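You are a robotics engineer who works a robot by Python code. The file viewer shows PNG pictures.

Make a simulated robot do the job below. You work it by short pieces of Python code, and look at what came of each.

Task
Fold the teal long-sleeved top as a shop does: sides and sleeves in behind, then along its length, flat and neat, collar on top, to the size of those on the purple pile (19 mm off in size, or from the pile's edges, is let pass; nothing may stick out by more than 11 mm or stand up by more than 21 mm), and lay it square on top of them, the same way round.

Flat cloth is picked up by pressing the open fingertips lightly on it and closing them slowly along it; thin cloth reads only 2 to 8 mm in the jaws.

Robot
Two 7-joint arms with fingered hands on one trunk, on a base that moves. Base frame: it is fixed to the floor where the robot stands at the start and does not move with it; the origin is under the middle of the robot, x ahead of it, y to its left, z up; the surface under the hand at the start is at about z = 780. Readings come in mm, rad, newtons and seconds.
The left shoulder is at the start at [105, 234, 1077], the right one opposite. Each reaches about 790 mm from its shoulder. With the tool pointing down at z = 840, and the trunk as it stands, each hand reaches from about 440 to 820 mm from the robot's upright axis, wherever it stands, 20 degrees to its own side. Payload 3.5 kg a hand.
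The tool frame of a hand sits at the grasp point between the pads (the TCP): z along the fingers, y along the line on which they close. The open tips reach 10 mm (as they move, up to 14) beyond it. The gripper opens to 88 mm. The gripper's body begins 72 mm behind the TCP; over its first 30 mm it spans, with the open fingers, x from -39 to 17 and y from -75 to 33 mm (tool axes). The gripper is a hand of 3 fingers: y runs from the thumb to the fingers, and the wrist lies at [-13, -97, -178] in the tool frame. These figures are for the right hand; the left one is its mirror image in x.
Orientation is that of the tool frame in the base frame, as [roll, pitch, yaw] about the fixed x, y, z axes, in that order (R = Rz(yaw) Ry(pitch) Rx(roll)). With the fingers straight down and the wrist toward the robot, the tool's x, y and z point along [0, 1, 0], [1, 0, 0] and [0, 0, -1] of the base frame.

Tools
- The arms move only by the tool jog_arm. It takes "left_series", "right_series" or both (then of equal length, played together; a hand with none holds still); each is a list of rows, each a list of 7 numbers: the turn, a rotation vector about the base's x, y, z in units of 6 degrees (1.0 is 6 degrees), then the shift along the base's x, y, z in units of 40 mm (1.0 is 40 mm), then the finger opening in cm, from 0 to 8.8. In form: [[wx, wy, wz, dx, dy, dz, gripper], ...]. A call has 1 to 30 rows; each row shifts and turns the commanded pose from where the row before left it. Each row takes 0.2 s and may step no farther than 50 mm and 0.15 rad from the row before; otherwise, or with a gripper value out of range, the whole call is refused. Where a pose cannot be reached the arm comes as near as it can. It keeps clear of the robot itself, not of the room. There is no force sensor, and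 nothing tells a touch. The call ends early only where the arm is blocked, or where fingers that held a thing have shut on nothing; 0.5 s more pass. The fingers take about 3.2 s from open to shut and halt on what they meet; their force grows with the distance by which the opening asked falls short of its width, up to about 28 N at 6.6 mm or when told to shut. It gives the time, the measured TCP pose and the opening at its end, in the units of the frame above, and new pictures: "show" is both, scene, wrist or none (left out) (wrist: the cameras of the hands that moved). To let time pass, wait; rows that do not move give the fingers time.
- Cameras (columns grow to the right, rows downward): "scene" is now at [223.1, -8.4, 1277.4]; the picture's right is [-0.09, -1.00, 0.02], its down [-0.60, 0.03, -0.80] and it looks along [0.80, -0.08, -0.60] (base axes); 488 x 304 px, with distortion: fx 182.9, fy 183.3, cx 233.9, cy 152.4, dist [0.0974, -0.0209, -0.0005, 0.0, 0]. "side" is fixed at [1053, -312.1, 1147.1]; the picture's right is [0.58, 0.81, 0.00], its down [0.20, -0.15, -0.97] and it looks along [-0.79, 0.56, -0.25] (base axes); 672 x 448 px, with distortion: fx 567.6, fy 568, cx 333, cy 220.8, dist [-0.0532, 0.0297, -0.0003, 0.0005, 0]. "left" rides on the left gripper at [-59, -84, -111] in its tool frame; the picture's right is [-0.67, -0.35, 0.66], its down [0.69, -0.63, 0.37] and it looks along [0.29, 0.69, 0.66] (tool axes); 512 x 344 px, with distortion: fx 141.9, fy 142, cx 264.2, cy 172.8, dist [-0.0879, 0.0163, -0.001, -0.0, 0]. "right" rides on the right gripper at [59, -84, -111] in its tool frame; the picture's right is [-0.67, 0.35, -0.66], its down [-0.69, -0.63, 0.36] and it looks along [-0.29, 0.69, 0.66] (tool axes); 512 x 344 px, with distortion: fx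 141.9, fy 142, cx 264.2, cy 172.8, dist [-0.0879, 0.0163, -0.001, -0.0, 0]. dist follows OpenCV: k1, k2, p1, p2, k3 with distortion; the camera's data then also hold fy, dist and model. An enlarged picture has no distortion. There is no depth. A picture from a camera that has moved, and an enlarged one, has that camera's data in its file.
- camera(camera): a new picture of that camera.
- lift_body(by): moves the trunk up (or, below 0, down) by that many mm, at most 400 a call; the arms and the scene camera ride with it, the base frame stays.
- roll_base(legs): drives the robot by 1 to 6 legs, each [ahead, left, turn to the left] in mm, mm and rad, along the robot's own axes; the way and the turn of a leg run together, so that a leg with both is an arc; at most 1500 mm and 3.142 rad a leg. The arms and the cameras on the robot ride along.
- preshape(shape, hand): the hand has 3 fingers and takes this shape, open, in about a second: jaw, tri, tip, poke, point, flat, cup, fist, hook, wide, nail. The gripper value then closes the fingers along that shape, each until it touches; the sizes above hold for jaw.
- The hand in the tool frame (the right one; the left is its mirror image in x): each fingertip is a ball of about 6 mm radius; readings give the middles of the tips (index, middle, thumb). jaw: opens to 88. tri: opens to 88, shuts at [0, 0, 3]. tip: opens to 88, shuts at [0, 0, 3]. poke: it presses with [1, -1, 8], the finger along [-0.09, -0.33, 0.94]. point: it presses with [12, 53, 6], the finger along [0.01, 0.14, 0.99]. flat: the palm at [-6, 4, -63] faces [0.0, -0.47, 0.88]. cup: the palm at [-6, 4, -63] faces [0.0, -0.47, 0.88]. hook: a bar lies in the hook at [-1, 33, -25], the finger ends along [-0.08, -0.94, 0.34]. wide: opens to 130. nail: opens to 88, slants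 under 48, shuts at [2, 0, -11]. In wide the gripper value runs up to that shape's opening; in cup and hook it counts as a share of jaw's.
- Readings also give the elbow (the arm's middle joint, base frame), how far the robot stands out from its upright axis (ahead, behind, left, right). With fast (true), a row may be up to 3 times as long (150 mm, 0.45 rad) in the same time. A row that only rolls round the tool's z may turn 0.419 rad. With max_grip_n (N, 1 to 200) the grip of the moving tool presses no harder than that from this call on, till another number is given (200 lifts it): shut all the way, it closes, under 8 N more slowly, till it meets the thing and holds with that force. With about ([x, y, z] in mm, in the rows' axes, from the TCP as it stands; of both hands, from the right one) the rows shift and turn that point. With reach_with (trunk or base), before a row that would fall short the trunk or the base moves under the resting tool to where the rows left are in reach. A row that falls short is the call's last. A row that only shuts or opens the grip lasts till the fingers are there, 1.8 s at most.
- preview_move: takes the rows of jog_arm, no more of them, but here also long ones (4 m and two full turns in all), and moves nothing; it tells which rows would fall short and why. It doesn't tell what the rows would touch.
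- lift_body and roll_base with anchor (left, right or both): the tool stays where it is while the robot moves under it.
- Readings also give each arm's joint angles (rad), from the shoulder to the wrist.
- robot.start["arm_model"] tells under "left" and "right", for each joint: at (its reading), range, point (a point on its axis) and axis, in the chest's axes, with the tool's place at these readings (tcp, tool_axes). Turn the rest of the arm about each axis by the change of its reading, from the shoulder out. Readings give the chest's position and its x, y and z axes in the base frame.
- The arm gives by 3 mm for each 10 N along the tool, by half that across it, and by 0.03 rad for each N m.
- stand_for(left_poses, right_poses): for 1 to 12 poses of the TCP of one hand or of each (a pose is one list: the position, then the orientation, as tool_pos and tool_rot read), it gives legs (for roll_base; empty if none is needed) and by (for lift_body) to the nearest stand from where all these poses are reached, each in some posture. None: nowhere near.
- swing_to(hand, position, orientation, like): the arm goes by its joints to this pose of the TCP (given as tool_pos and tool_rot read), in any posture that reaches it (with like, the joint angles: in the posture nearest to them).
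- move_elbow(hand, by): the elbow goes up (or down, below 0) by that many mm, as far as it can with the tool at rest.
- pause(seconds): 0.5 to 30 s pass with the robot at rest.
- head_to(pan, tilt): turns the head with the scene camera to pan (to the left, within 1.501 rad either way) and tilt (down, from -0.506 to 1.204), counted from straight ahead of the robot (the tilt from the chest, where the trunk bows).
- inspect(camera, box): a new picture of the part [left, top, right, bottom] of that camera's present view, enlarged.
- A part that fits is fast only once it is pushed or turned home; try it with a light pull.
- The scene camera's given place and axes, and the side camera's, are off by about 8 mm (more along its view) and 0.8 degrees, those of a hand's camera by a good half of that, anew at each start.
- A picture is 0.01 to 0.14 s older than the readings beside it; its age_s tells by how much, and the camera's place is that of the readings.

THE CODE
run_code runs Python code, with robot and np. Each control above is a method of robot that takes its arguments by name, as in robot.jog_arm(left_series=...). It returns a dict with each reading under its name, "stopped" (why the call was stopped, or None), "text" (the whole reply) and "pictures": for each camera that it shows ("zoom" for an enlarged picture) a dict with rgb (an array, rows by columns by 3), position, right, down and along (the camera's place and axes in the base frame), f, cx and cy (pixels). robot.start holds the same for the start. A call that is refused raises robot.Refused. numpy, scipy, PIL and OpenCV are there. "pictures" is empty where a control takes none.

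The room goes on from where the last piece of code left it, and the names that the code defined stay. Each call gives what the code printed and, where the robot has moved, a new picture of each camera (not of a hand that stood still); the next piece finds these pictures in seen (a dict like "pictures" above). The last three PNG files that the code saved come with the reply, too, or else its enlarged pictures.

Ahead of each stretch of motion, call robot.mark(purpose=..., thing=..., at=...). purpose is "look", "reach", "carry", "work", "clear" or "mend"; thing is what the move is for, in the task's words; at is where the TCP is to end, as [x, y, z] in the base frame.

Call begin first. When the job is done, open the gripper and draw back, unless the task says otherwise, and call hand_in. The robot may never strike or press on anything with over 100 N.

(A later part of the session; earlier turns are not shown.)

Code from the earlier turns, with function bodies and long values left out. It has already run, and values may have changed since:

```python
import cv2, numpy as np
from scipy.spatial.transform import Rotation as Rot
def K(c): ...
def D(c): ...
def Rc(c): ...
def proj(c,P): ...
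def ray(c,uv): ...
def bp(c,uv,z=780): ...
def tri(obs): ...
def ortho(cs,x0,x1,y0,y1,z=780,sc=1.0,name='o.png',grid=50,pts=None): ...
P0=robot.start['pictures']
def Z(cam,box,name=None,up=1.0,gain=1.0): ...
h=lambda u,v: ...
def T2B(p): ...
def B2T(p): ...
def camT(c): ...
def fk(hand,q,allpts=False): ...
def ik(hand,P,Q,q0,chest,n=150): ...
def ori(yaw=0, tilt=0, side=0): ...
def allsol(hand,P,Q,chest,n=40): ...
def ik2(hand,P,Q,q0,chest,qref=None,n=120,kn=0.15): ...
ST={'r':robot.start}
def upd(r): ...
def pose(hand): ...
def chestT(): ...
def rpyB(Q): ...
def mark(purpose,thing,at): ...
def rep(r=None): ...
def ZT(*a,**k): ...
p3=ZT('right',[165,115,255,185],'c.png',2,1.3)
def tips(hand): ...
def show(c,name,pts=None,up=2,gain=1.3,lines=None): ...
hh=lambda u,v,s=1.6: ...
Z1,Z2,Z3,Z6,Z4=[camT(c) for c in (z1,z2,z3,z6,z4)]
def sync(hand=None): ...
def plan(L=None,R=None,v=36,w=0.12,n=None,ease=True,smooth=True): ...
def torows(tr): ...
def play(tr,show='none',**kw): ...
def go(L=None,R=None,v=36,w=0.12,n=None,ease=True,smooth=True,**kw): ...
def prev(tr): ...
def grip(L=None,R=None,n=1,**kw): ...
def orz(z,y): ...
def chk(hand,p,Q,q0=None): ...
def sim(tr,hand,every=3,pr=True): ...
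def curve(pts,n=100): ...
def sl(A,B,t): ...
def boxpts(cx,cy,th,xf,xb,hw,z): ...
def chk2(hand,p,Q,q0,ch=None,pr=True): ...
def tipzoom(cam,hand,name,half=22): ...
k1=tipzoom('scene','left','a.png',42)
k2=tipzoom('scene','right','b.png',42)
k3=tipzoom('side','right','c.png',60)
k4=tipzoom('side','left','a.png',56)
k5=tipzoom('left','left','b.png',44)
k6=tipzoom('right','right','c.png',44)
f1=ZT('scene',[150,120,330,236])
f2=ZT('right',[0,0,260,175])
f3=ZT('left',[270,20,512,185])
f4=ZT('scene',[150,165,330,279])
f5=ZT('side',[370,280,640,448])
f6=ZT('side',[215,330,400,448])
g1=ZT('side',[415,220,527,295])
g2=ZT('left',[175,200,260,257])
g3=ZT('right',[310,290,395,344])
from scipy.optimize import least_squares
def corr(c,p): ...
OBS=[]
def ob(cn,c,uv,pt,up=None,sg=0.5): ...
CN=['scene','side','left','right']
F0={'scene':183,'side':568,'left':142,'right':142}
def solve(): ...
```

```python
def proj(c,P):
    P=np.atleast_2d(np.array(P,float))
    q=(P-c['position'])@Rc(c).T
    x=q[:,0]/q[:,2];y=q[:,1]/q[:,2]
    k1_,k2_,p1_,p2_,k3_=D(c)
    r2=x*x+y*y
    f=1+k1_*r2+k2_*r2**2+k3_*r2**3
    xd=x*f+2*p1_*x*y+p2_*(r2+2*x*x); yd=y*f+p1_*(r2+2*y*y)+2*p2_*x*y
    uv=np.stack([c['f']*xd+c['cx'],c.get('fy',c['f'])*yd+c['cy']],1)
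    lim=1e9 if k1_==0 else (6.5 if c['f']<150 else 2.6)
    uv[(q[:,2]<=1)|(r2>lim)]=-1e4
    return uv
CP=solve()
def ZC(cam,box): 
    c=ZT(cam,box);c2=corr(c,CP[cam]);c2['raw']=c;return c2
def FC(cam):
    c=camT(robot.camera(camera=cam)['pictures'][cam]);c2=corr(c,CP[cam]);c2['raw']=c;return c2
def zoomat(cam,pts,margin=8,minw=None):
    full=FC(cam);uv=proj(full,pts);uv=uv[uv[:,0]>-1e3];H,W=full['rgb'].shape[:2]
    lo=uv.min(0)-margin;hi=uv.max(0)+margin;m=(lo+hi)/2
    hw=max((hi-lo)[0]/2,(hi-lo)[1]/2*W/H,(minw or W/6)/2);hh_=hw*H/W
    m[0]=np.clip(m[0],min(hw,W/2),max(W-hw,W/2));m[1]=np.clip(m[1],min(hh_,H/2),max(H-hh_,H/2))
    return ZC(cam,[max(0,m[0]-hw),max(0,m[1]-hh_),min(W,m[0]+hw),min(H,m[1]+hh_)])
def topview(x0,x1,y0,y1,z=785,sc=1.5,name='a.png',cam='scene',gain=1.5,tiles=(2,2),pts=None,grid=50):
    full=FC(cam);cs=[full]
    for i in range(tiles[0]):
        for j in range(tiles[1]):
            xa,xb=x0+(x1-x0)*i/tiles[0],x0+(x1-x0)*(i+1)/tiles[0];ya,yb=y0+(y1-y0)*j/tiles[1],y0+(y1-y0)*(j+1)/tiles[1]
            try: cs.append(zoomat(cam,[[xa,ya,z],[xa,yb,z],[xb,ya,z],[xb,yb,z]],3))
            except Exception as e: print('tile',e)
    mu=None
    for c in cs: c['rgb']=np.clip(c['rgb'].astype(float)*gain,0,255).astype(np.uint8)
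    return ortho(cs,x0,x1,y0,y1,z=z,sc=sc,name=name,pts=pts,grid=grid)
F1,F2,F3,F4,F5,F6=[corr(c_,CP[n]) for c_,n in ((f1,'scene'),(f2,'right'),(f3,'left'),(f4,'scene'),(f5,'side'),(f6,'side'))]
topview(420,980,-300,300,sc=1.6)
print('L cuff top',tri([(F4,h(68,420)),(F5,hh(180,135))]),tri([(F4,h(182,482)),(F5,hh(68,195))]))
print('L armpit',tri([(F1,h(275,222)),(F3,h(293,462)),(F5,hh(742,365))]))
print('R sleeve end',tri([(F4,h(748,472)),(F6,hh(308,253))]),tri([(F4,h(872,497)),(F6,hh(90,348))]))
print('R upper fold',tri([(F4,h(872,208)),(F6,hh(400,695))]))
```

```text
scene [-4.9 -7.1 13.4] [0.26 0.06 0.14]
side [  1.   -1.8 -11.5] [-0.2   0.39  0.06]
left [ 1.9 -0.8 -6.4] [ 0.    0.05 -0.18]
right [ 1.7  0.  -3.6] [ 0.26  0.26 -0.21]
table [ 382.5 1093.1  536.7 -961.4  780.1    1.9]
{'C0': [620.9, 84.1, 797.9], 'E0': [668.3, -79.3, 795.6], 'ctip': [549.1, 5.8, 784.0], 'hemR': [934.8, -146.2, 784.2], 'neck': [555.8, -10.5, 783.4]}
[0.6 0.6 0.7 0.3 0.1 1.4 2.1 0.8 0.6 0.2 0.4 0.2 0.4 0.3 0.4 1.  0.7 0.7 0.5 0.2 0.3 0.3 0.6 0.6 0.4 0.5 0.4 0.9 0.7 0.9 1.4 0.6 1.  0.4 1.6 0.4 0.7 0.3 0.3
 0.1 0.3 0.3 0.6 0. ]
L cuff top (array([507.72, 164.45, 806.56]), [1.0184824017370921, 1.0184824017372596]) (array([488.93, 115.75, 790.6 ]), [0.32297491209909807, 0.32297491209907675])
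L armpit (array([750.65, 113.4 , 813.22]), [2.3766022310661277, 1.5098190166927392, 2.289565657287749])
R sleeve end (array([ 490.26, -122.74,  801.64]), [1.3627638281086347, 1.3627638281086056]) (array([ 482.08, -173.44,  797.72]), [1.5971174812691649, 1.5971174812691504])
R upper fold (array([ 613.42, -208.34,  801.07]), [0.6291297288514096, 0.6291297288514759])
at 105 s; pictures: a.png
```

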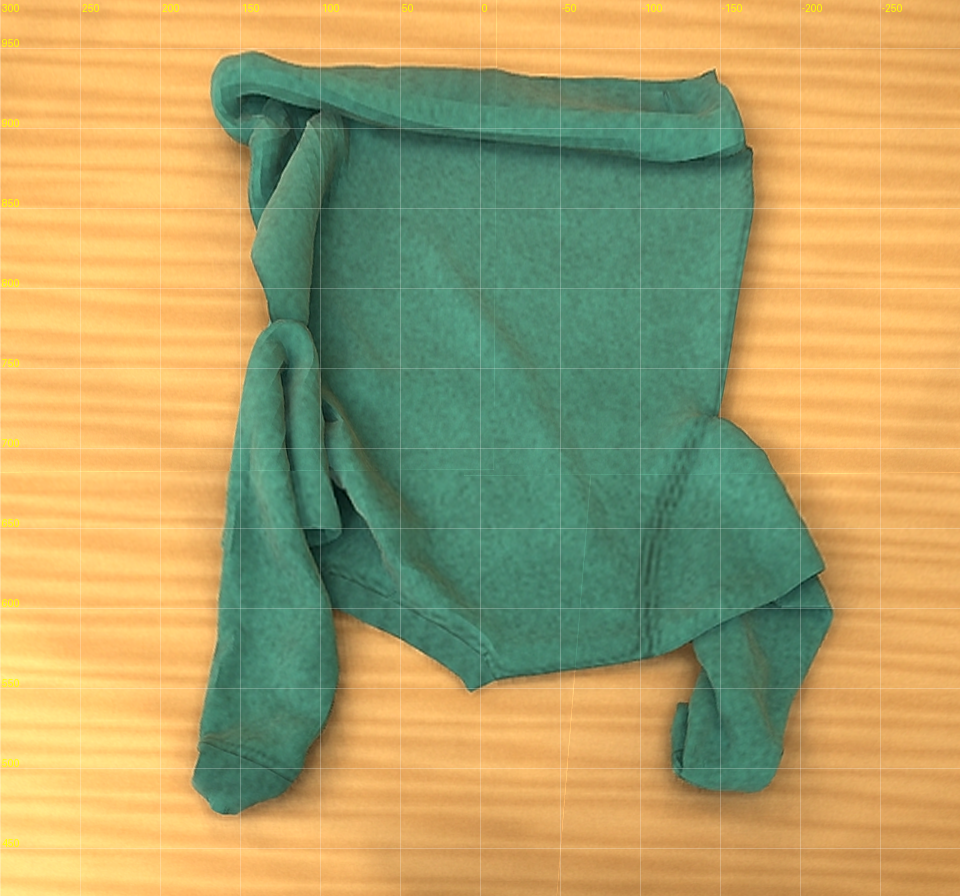

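```python
print(ST['r']['left_fingertips'],ST['r']['right_fingertips'])
for yaw in (-20,-35,-50): chk('left',[503,147,790],ori(yaw))
for yaw in (13,25,40): chk('right',[570,-178,790],ori(yaw))
for yaw in (-80,-100,-115): chk('left',[720,440,800],ori(yaw));chk('left',[620,400,880],ori(yaw))
for yaw in (90,110): chk('right',[670,-310,800],ori(yaw))
```

```text
[[-5.2, 26.4, 3.4], [9.2, 25.6, 4.1], [-0.3, -27.1, 2.9]] [[4.9, 26.7, 3.7], [-7.6, 26.0, 2.0], [-0.4, -26.9, 2.2]]
left [503 147 790] ep 17 er 0.05 m 0.00 [ 0.67  1.07 -0.78  2.51  1.03 -1.73  1.58] [348. 469. 926.]
left [503 147 790] ep 3 er 0.01 m 0.00 [ 0.66  1.16 -0.74  2.51  1.07 -1.43  1.19] [339. 484. 948.]
left [503 147 790] ep 0 er 0.00 m 0.06 [ 0.67  1.22 -0.72  2.46  1.22 -1.21  0.78] [336. 493. 965.]
right [ 570 -178  790] ep 0 er 0.00 m 0.14 [ 1.11  1.24 -1.16  2.37  1.01 -1.45  1.74] [ 401. -485. 1016.]
right [ 570 -178  790] ep 0 er 0.00 m 0.17 [ 1.09  1.3  -1.15  2.35  1.01 -1.21  1.42] [ 390. -494. 1026.]
right [ 570 -178  790] ep 0 er 0.00 m 0.23 [ 1.09  1.35 -1.14  2.29  1.12 -0.96  0.98] [ 381. -501. 1036.]
left [720 440 800] ep 0 er 0.00 m 0.39 [ 1.22  0.94 -0.44  0.42  2.31 -2.04 -1.07] [ 460.  410. 1005.]
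left [620 400 880] ep 0 er 0.00 m 0.29 [ 0.72  1.38 -0.29  1.45  2.58 -1.8  -0.67] [ 331.  510. 1023.]
left [720 440 800] ep 19 er 0.04 m 0.11 [ 1.38  0.82  0.04  0.14  1.82 -2.36 -1.31] [ 473.  390. 1000.]
left [620 400 880] ep 0 er 0.00 m 0.11 [ 0.88  1.29 -0.38  1.3   2.75 -2.19 -0.76] [ 365.  493. 1016.]
left [720 440 800] ep 24 er 0.09 m 0.13 [ 1.39  0.77  0.46  0.16  1.35 -2.49 -1.48] [ 485.  372. 1004.]
left [620 400 880] ep 8 er 0.04 m 0.00 [ 1.04  1.29 -0.59  1.22  2.86 -2.36 -0.9 ] [ 386.  483. 1033.]
right [ 670 -310  800] ep 0 er 0.00 m 0.37 [ 1.1   1.21 -0.9   1.35  2.5  -1.5  -0.92] [ 407. -480. 1016.]
right [ 670 -310  800] ep 0 er 0.00 m 0.27 [ 1.14  1.07 -0.83  1.17  2.59 -1.9  -1.04] [ 434. -452.  999.]
at 105 s; pictures: none, as the robot has not moved
```

```python
mark('reach','teal top (sleeves)',[506,146,792])
tr=plan(L=[([540,185,880],ori(-46),5.0),([507,146,830],ori(-48),5.0),([507,146,793],None,5.0)],
        R=[([595,-215,880],ori(18),3.8),([571,-177,830],ori(15),3.8),([571,-177,792],None,3.8)],v=[36,24,11])
sim(tr,'left',4);sim(tr,'right',4)
play(tr);rep();print(tips('left'),tips('right'))
zl=zoomat('left',tips('left'),45);show(zl,'a.png',None,gain=1.9)
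zr=zoomat('right',tips('right'),45);show(zr,'b.png',None,gain=1.9)
zs=zoomat('side',tips('right'),40);show(zs,'c.png',None,up=1.6,gain=2.0)
```

```text
4 [618. 250. 936.] ep0 m0.41 [ 0.92  1.49 -0.47  2.1   1.88 -1.29  0.57] [ 339.  510. 1067.]
8 [536. 180. 875.] ep0 m0.09 [ 0.8   1.41 -0.53  2.43  1.6  -1.23  0.75] [ 337.  509. 1033.]
12 [507. 146. 814.] ep0 m0.03 [ 0.7   1.22 -0.66  2.48  1.3  -1.3   0.85] [343. 491. 969.]
15 [507. 146. 793.] ep0 m0.06 [ 0.64  1.18 -0.67  2.46  1.23 -1.28  0.81] [335. 488. 953.]
4 [ 650. -272.  936.] ep0 m0.45 [ 1.38  1.59 -1.03  2.07  1.74 -1.1   0.8 ] [ 351. -514. 1122.]
8 [ 592. -211.  875.] ep0 m0.15 [ 1.31  1.48 -1.11  2.36  1.33 -1.25  1.43] [ 375. -506. 1094.]
12 [ 571. -177.  814.] ep0 m0.12 [ 1.21  1.29 -1.19  2.4   1.08 -1.41  1.71] [ 404. -487. 1042.]
15 [ 571. -177.  792.] ep0 m0.14 [ 1.15  1.26 -1.21  2.37  1.   -1.39  1.7 ] [ 403. -485. 1026.]
left at [506.9 145.9 793.1] err [-0.1 -0.1  0.1] 0.002 w 50.0 t 108.8
right at [ 571.1 -176.6  792.7] err [0.1 0.4 0.7] 0.003 w 38.6 t 108.8
t 108.8 stopped None
left [506.9 145.9 793.1] y [ 0.67 -0.74 -0.  ] z [-0. -0. -1.] w 50.0 q [ 0.64  1.18 -0.66  2.47  1.24 -1.3   0.82] el [334. 489. 951.]
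right [ 571.1 -176.6  792.7] y [0.97 0.26 0.  ] z [ 0. -0. -1.] w 38.6 q [ 1.17  1.27 -1.22  2.38  1.   -1.39  1.72] el [ 402. -485. 1030.]
[[524.21 119.76 789.1 ]
 [534.18 128.71 789.27]
 [486.48 168.94 789.71]] [[ 593.8  -165.34  790.13]
 [ 597.39 -178.77  789.96]
 [ 545.77 -183.15  790.46]]
at 110 s; pictures: scene, right, left, side, a.png, b.png, c.png
```

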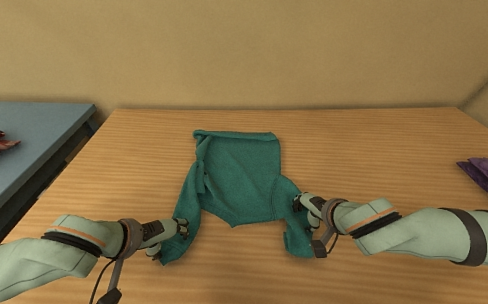

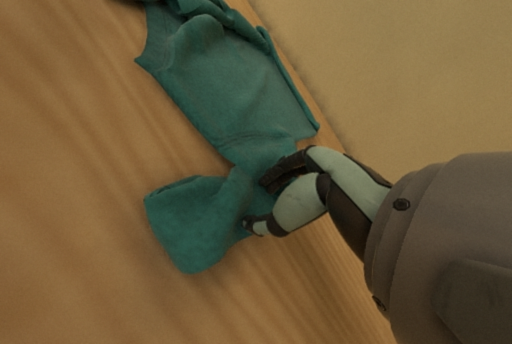

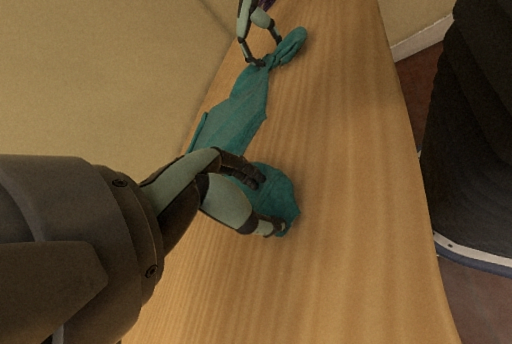

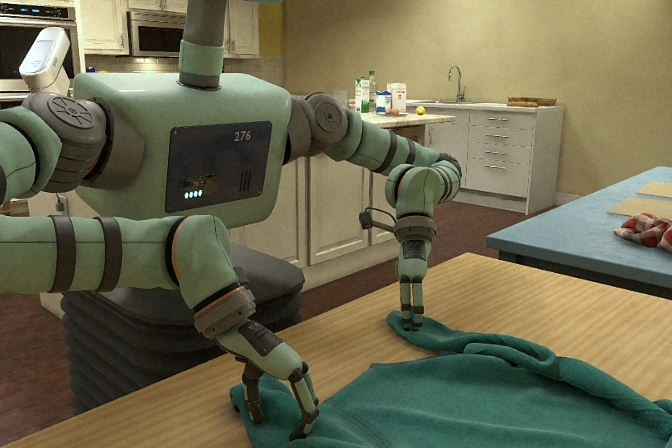

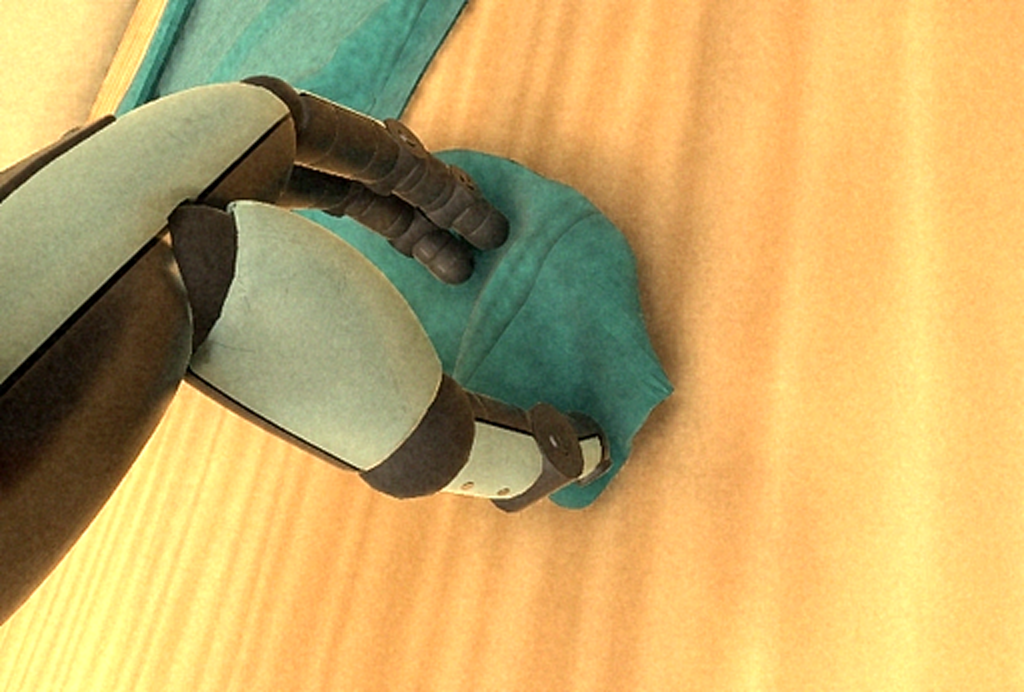

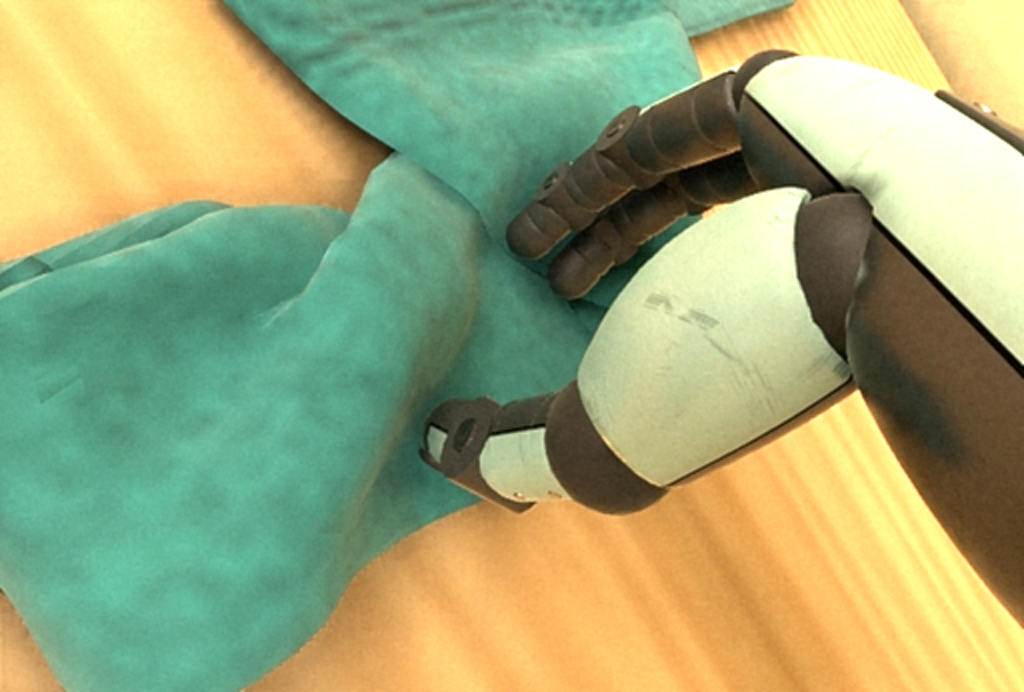

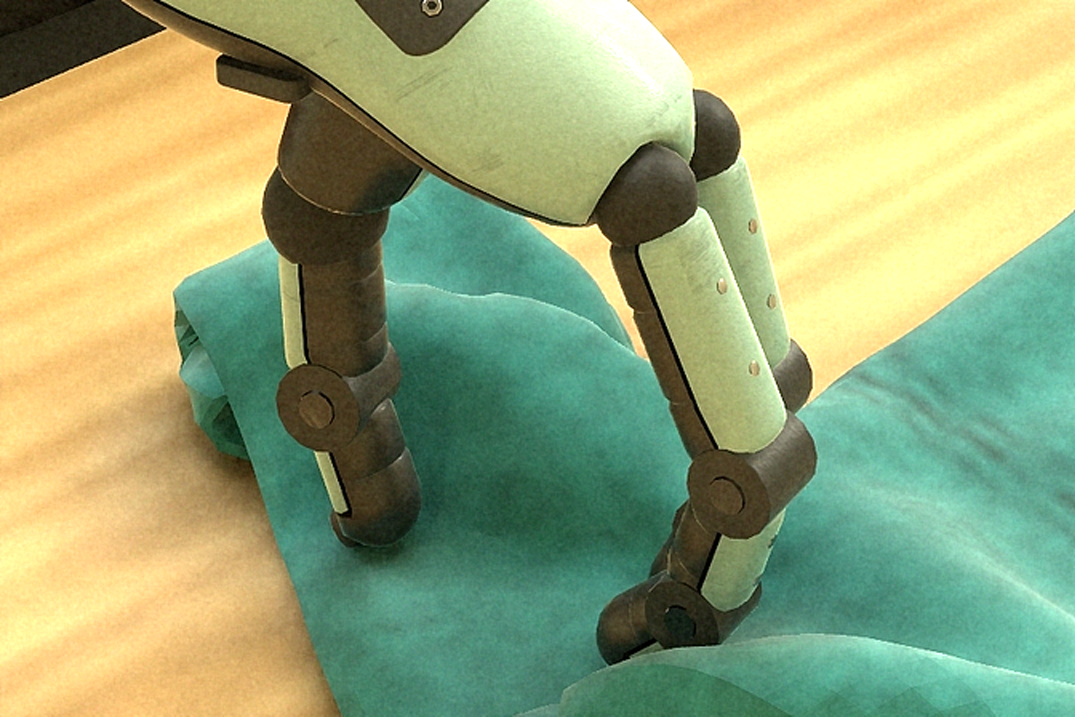

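```python
mark('reach','teal top (right sleeve)',[556,-180,791])
go(R=[([566,-178,803],None),([556,-180,803],None),([556,-180,791],None)],v=8)
zr=zoomat('right',tips('right'),45);show(zr,'b.png',None,gain=1.9)
zs=zoomat('side',tips('right'),40);show(zs,'c.png',None,up=1.6,gain=2.0)
```

```text
right at [ 556.5 -179.8  790.9] err [ 0.5  0.2 -0.1] 0.003 w 38.6 t 112.4
at 112 s; pictures: scene, right, side, b.png, c.png
```

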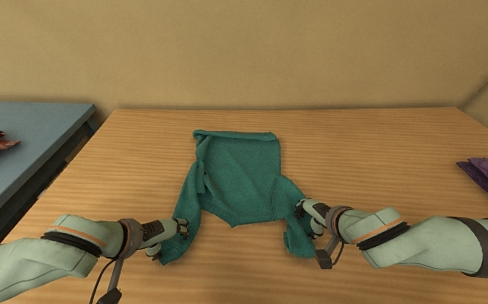

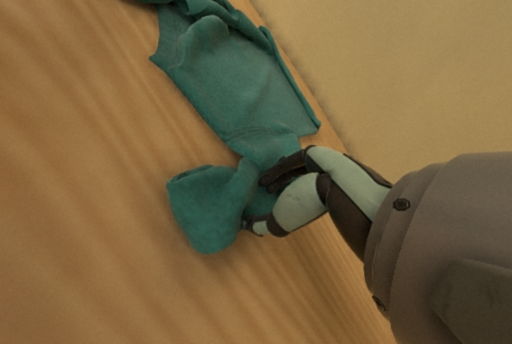

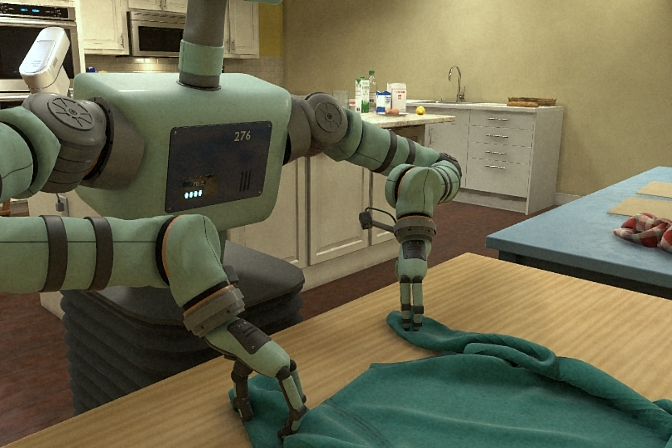

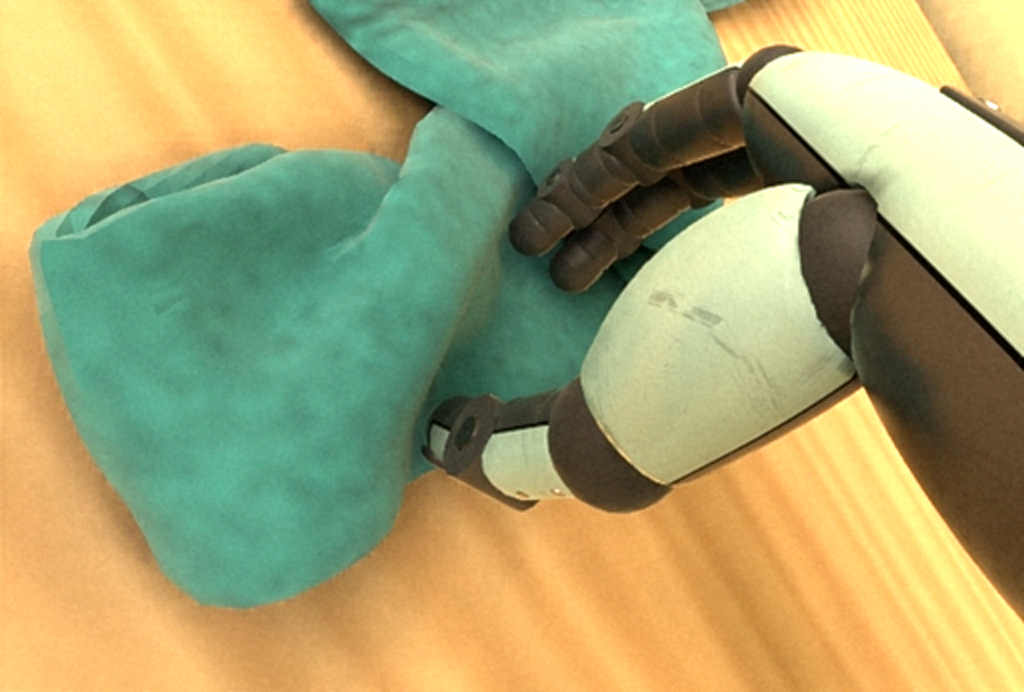

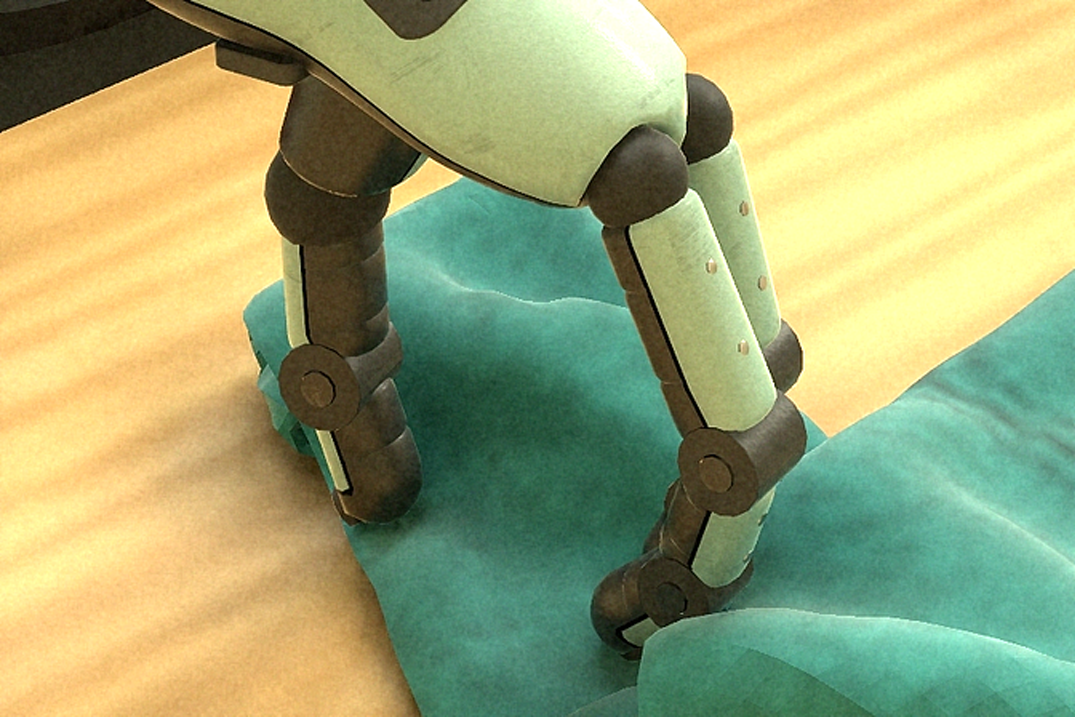

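```python
go(L=[([507,146,790.5],None,4.6)],R=[([556,-180,789.5],None,3.5)],n=2,ease=False)
grip(L=0,R=0)
if max(ST['r']['left_width'],ST['r']['right_width'])>10: grip(L=0,R=0)
mark('work','teal top (sleeves)',[680,400,880])
go(L=[([512,160,830],None),([560,270,890],ori(-70))],R=[([556,-188,830],None),([585,-255,900],ori(50))],v=[14,24])
```

```text
left at [506.8 146.2 790.7] err [-0.2  0.2  0.2] 0.002 w 31.1 t 113.2
right at [ 557.2 -179.6  789.5] err [1.2 0.4 0. ] 0.004 w 25.1 t 113.2
grip {'left_series': 11.1, 'right_series': 7.8} None t 114.3
grip {'left_series': 6.8, 'right_series': 4.3} None t 115.0
left at [560.5 270.2 890.4] err [0.5 0.2 0.4] 0.006 w 4.1 t 117.8
right at [ 585.3 -254.8  899.7] err [ 0.3  0.2 -0.3] 0.006 w 0.0 t 117.8
at 118 s; pictures: scene, right, left, side
```

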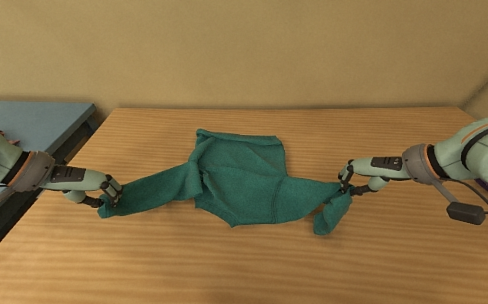

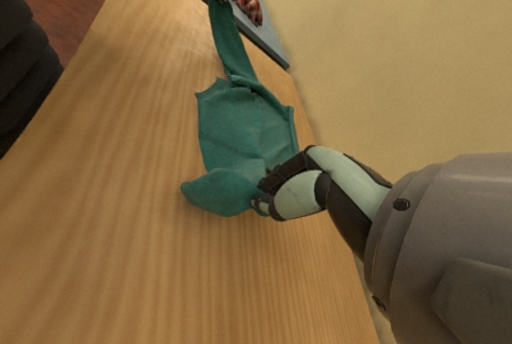

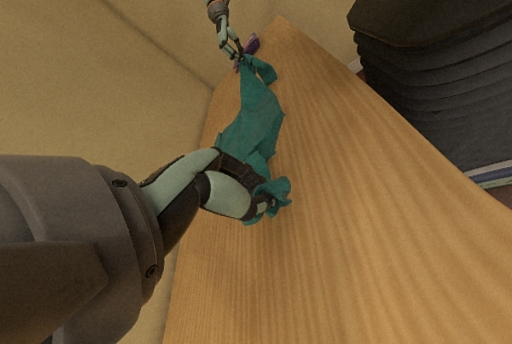

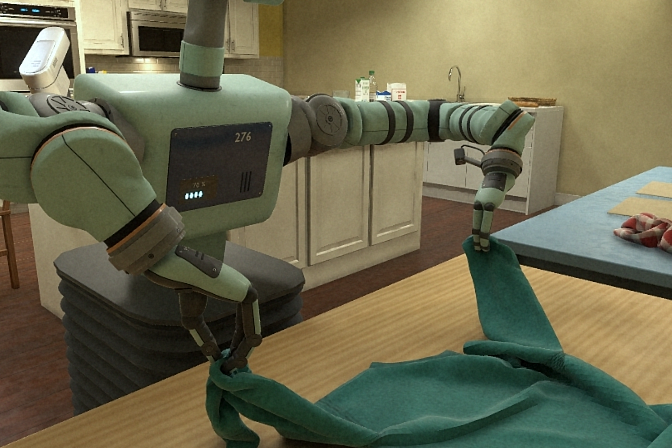

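```python
tr=plan(L=[([595,350,885],ori(-82)),([640,415,865],ori(-92))],R=[([635,-295,895],ori(70)),([690,-318,880],ori(90))],v=16)
play(tr);rep()
topview(420,1000,-480,480,sc=1.1,tiles=(2,3))
```

```text
left at [639.9 414.8 865. ] err [-0.1 -0.2  0. ] 0.003 w 4.1 t 121.1
right at [ 690.3 -317.5  879.4] err [ 0.3  0.5 -0.6] 0.004 w 0.0 t 121.1
t 121.1 stopped None
left [639.9 414.8 865. ] y [-0.03 -1.    0.  ] z [ 0. -0. -1.] w 4.1 q [ 0.91  1.31 -0.46  1.23  2.68 -2.03 -0.83] el [ 365.  495. 1021.]
right [ 690.3 -317.5  879.4] y [0. 1. 0.] z [-0.  0. -1.] w 0.0 q [ 1.35  1.29 -1.05  1.3   2.69 -1.62 -0.85] el [ 419. -476. 1070.]
at 121 s; pictures: scene, right, left, side, a.png
```

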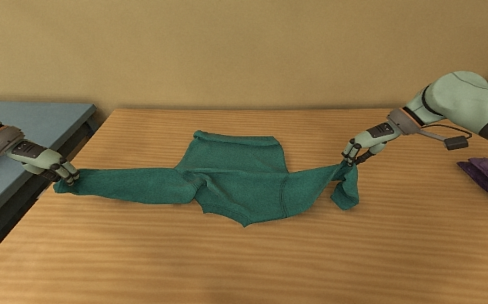

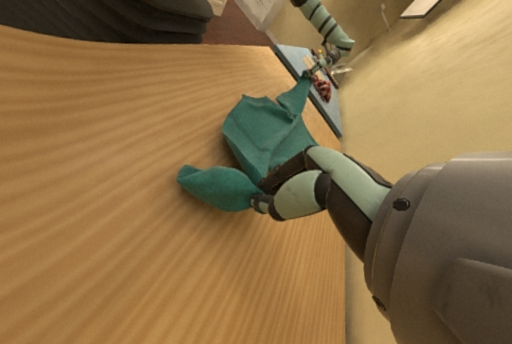

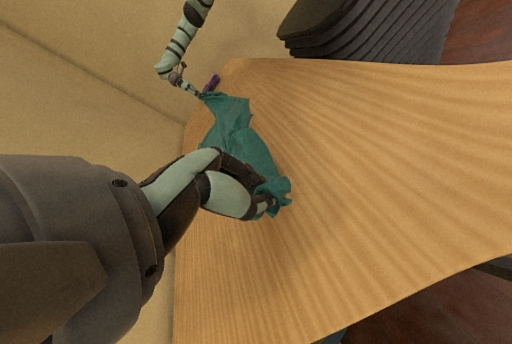

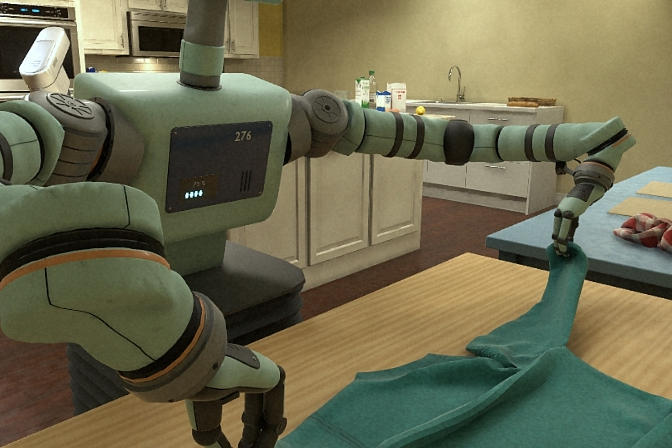

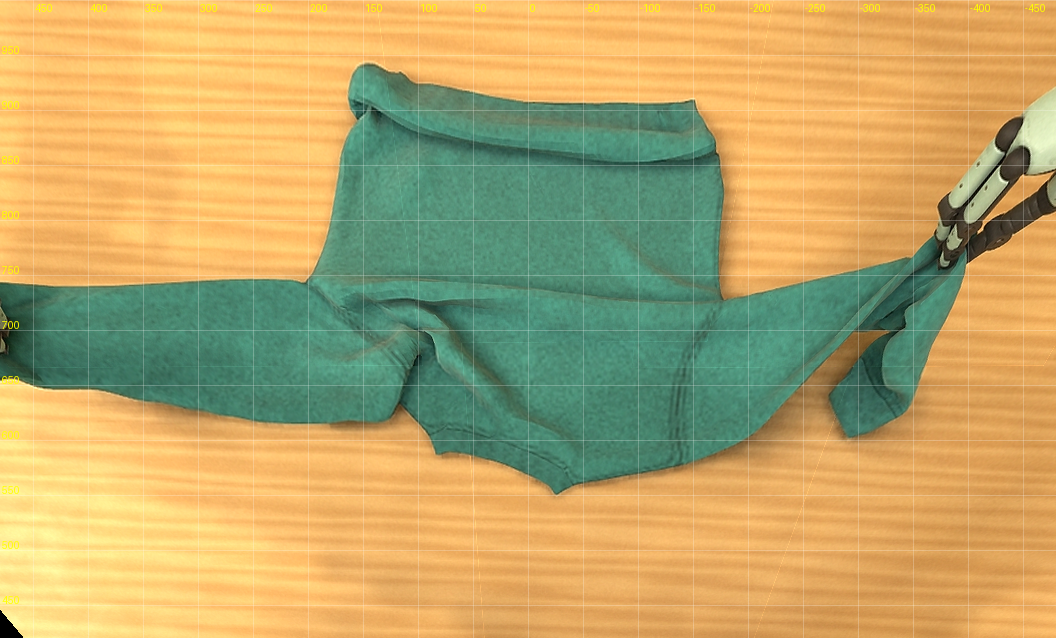

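```python
for yaw in (-30,-45,-60): chk('left',[835,415,810],ori(yaw)); chk('left',[835,415,810],ori(yaw,15))
tr=plan(L=[([750,415,850],ori(-70,5)),([830,410,815],ori(-50,15))],R=[([712,-310,850],None),([735,-303,812],ori(95))],v=16)
sim(tr,'left',4);sim(tr,'right',4);prev(tr)
```

```text
left [835 415 810] ep 0 er 0.00 m 0.21 [ 1.4   0.79 -0.51  0.25  1.84 -1.3  -0.64] [ 496.  361. 1024.]
left [835 415 810] ep 0 er 0.00 m 0.64 [ 1.11  0.94 -0.48  0.68  2.05 -1.06 -0.68] [444. 419. 979.]
left [835 415 810] ep 26 er 0.01 m 0.25 [ 1.38  0.81 -0.47  0.28  1.95 -1.5  -0.79] [ 508.  340. 1045.]
left [835 415 810] ep 21 er 0.01 m 0.25 [ 1.29  0.83 -0.38  0.28  2.18 -1.43 -0.99] [ 498.  359. 1029.]
left [835 415 810] ep 50 er 0.03 m 0.25 [ 1.39  0.81 -0.47  0.28  2.05 -1.71 -0.93] [ 508.  340. 1048.]
left [835 415 810] ep 58 er 0.02 m 0.25 [ 1.3   0.84 -0.4   0.28  2.32 -1.72 -1.04] [ 499.  358. 1032.]
4 [692. 415. 861.] ep0 m0.32 [ 1.05  1.15 -0.44  0.95  2.54 -2.02 -0.78] [ 409.  463. 1007.]
8 [754. 415. 849.] ep0 m0.49 [ 1.25  0.97 -0.42  0.53  2.34 -1.92 -0.87] [ 460.  415. 1016.]
12 [813. 412. 825.] ep18 m0.25 [ 1.32  0.85 -0.34  0.28  2.2  -1.64 -0.99] [ 497.  363. 1041.]
14 [830. 410. 815.] ep25 m0.25 [ 1.3   0.83 -0.3   0.28  2.15 -1.54 -1.  ] [ 498.  360. 1033.]
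4 [ 699. -314.  868.] ep0 m0.23 [ 1.3   1.21 -0.97  1.23  2.63 -1.66 -0.84] [ 430. -467. 1051.]
8 [ 713. -310.  849.] ep0 m0.29 [ 1.27  1.12 -0.91  1.13  2.57 -1.7  -0.85] [ 442. -452. 1031.]
12 [ 729. -305.  822.] ep0 m0.33 [ 1.28  0.98 -0.86  0.94  2.53 -1.8  -0.93] [ 463. -424. 1011.]
14 [ 735. -303.  812.] ep0 m0.35 [ 1.28  0.93 -0.83  0.87  2.51 -1.84 -0.96] [ 469. -412. 1005.]
14 rows: left hand would fall short: row 10, 11, 12, 13 (row 10: the arm is stretched; short by 5.0 mm and 0.017 rad; the last pose is in reach with the trunk moved by -150.0 mm; with reach_with the robot looks for a place from which the rows are in reach)
left fingertips at the last pose, as now bent (base frame): [[736.0, 558.0, 814.0], [740.0, 569.0, 814.0], [725.0, 568.0, 813.0]]
right fingertips at the last pose, as now bent (base frame): [[774.0, -142.0, 808.0], [786.0, -143.0, 809.0], [780.0, -152.0, 811.0]]
at 121 s; pictures: scene, side
```

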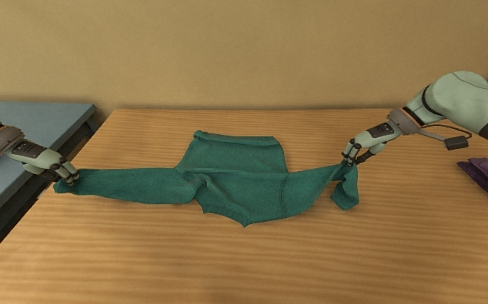

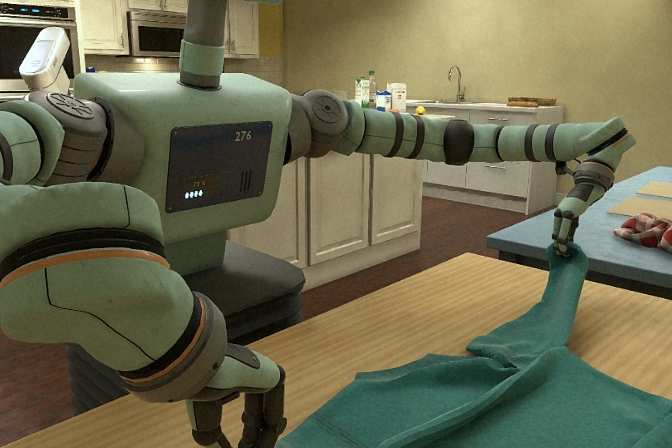

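```python
def lean(Q,dx=0,dy=0):
    return Rot.from_euler('x',dy,degrees=True).as_matrix()@Rot.from_euler('y',-dx,degrees=True).as_matrix()@Q
tr=plan(L=[([750,415,850],lean(ori(-74),12)),([825,410,815],lean(ori(-60),25))],R=[([712,-310,850],None),([735,-303,812],ori(95))],v=16)
o=sim(tr,'left',4)
if max(a[1] for a in o)<2:
    mark('work','teal top (sleeves)',[825,410,815])
    play(tr);rep()
    topview(420,1000,-480,480,sc=1.1,tiles=(2,3))
```

```text
4 [691. 415. 861.] ep0 m0.38 [ 0.98  1.18 -0.38  1.06  2.48 -1.94 -0.86] [ 394.  473. 1003.]
8 [751. 415. 850.] ep0 m0.62 [ 1.05  1.05 -0.33  0.9   2.24 -1.73 -0.96] [421. 448. 990.]
12 [809. 412. 825.] ep0 m0.73 [ 1.06  0.93 -0.25  0.76  2.06 -1.41 -1.15] [436. 424. 970.]
14 [825. 410. 815.] ep0 m0.67 [ 1.06  0.89 -0.23  0.71  2.02 -1.31 -1.22] [442. 415. 964.]
left at [825.2 410.6 814.7] err [ 0.2  0.6 -0.3] 0.004 w 4.1 t 124.8
right at [ 735.8 -302.9  811. ] err [ 0.8  0.1 -1. ] 0.006 w 0.0 t 124.8
t 124.8 stopped None
left [825.2 410.6 814.7] y [ 0.45 -0.87  0.21] z [ 0.42 -0.   -0.91] w 4.1 q [ 1.05  0.93 -0.31  0.75  2.08 -1.27 -1.21] el [435. 424. 968.]
right [ 735.8 -302.9  811. ] y [-0.09  1.   -0.01] z [-0.   -0.01 -1.  ] w 0.0 q [ 1.32  0.98 -0.96  0.9   2.58 -1.76 -1.  ] el [ 467. -419. 1018.]
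at 125 s; pictures: scene, right, left, side, a.png
```

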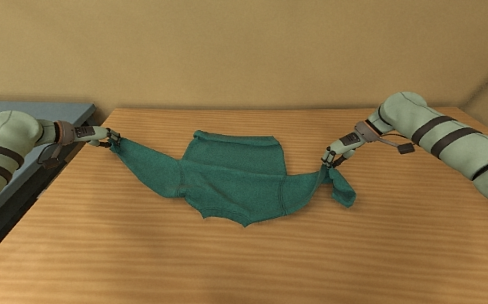

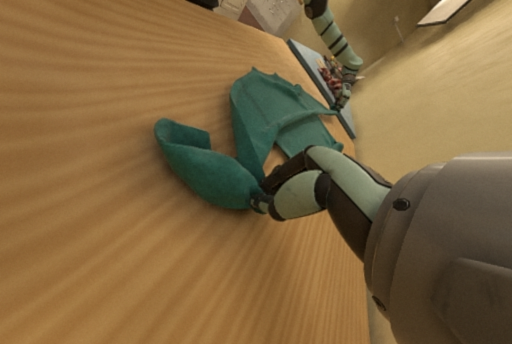

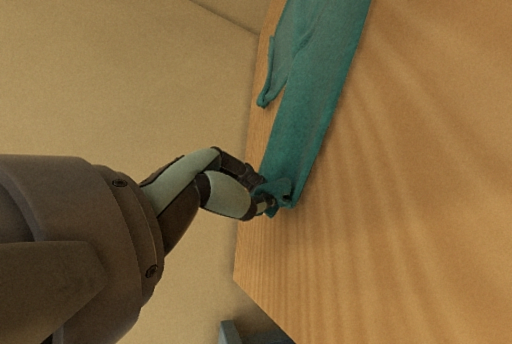

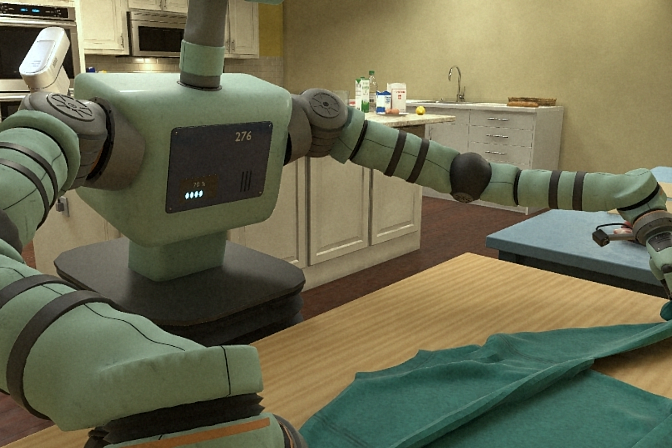

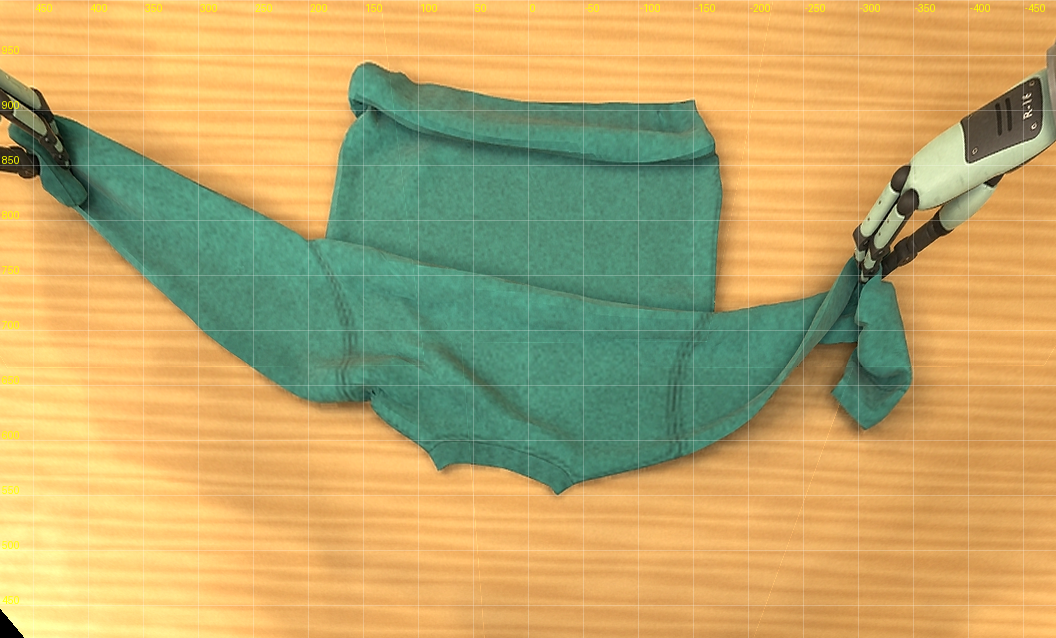

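```python
z=zoomat('scene',[[590,-250,785],[760,-370,785]],10);show(z,'a.png',None,gain=1.9)
z=ZC('right',[130,90,340,240]);show(z,'b.png',None,gain=2.2)
z=zoomat('scene',[[870,190,785],[950,80,785]],10);show(z,'c.png',None,gain=1.9)
```

```text
at 125 s; pictures: a.png, b.png, c.png
```

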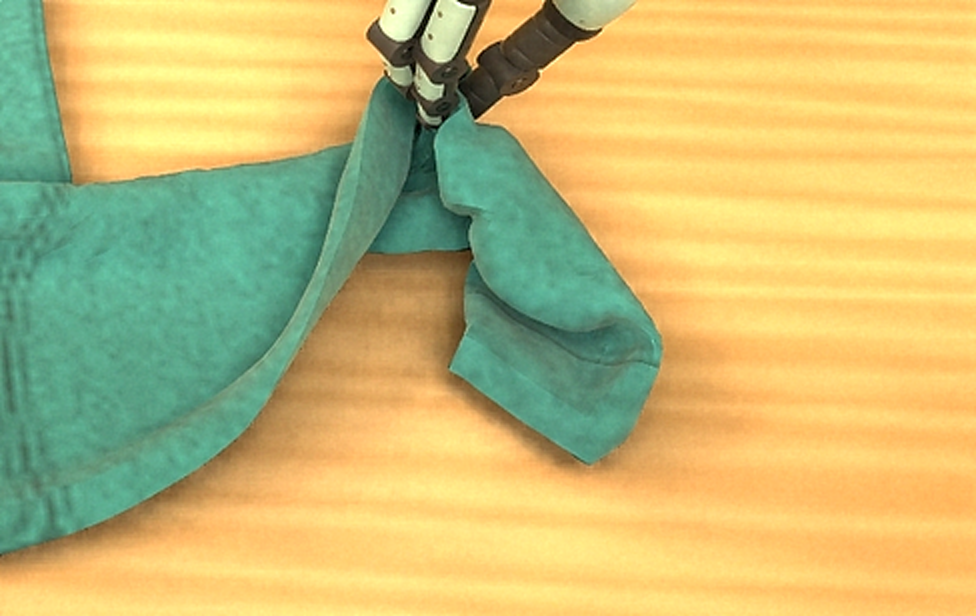

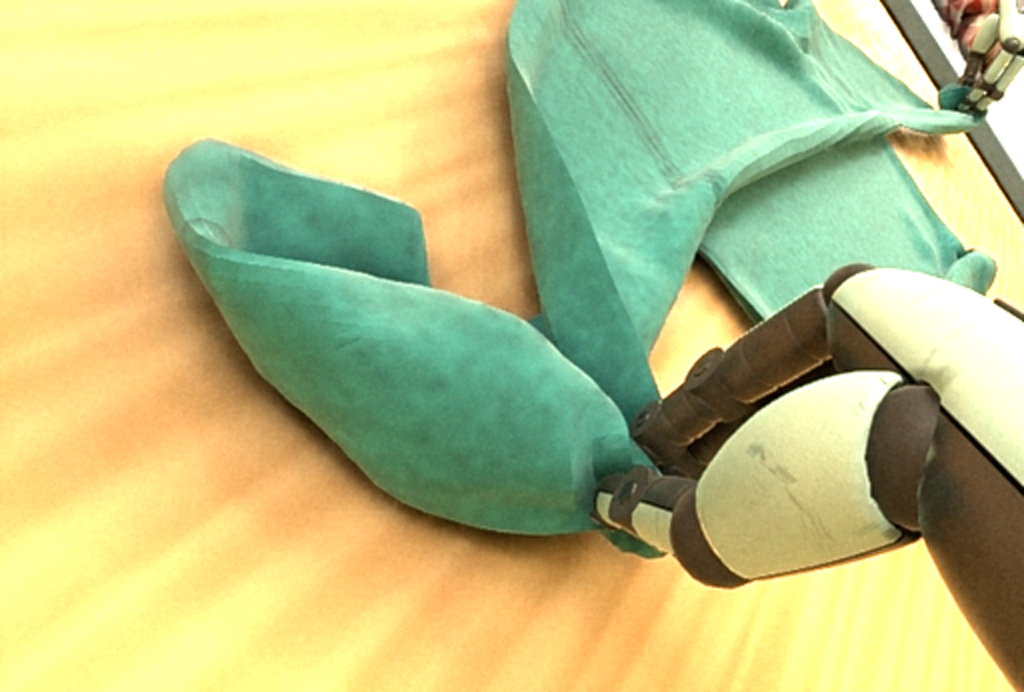

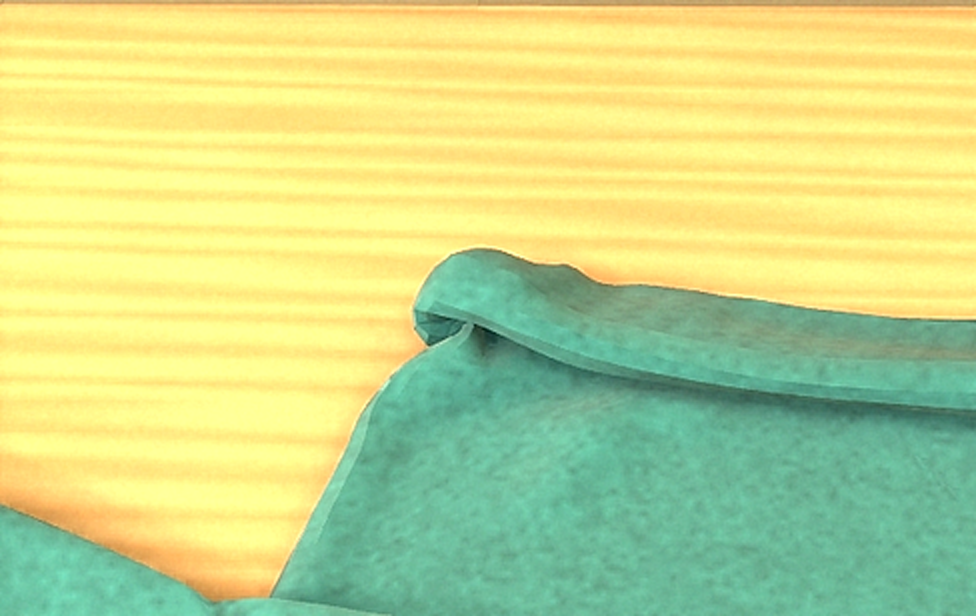

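```python
go(L=[([822,410,803],None)],R=[([735,-303,800],None)],n=2,ease=False)
mark('clear','teal top (sleeves)',[760,330,880])
grip(L=2.6,R=2.6)
mark('reach','teal top (shoulders)',[640,160,792])
go(L=[([815,410,850],None,3.0),([720,290,885],lean(ori(-35),8),4.0),([650,165,865],ori(-12),4.4)],
   R=[([735,-303,850],None,3.0),([660,-220,885],ori(45),4.0),([605,-135,865],ori(12),4.4)],v=[20,34,30],w=0.14);rep()
topview(420,1000,-480,480,sc=1.1,tiles=(2,3))
topview(520,800,0,330,sc=2.5,tiles=(1,1),cam='left',name='b.png',gain=1.8)
topview(480,760,-300,30,sc=2.5,tiles=(1,1),cam='right',name='c.png',gain=1.8)
```

```text
left at [822.3 410.7 802.7] err [ 0.3  0.7 -0.3] 0.004 w 4.1 t 125.8
right at [ 735.9 -302.8  799.9] err [ 0.9  0.2 -0.1] 0.004 w 0.0 t 125.8
grip {'left_series': 26.2, 'right_series': 27.8} None t 127.5
left at [650.6 165.2 864.5] err [ 0.6  0.2 -0.5] 0.001 w 42.4 t 131.7
right at [ 606.1 -135.4  864. ] err [ 1.1 -0.4 -1. ] 0.006 w 42.9 t 131.7
t 131.7 stopped None
left [650.6 165.2 864.5] y [ 0.98 -0.21  0.  ] z [ 0. -0. -1.] w 42.4 q [ 1.15  1.13 -0.83  2.14  1.36 -1.61  1.49] el [ 424.  452. 1011.]
right [ 606.1 -135.4  864. ] y [ 0.98  0.21 -0.01] z [-0.01 -0.   -1.  ] w 42.9 q [ 1.48  1.18 -1.24  2.3   1.33 -1.55  1.82] el [ 450. -448. 1074.]
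at 132 s; pictures: scene, right, left, side, a.png, b.png, c.png
```

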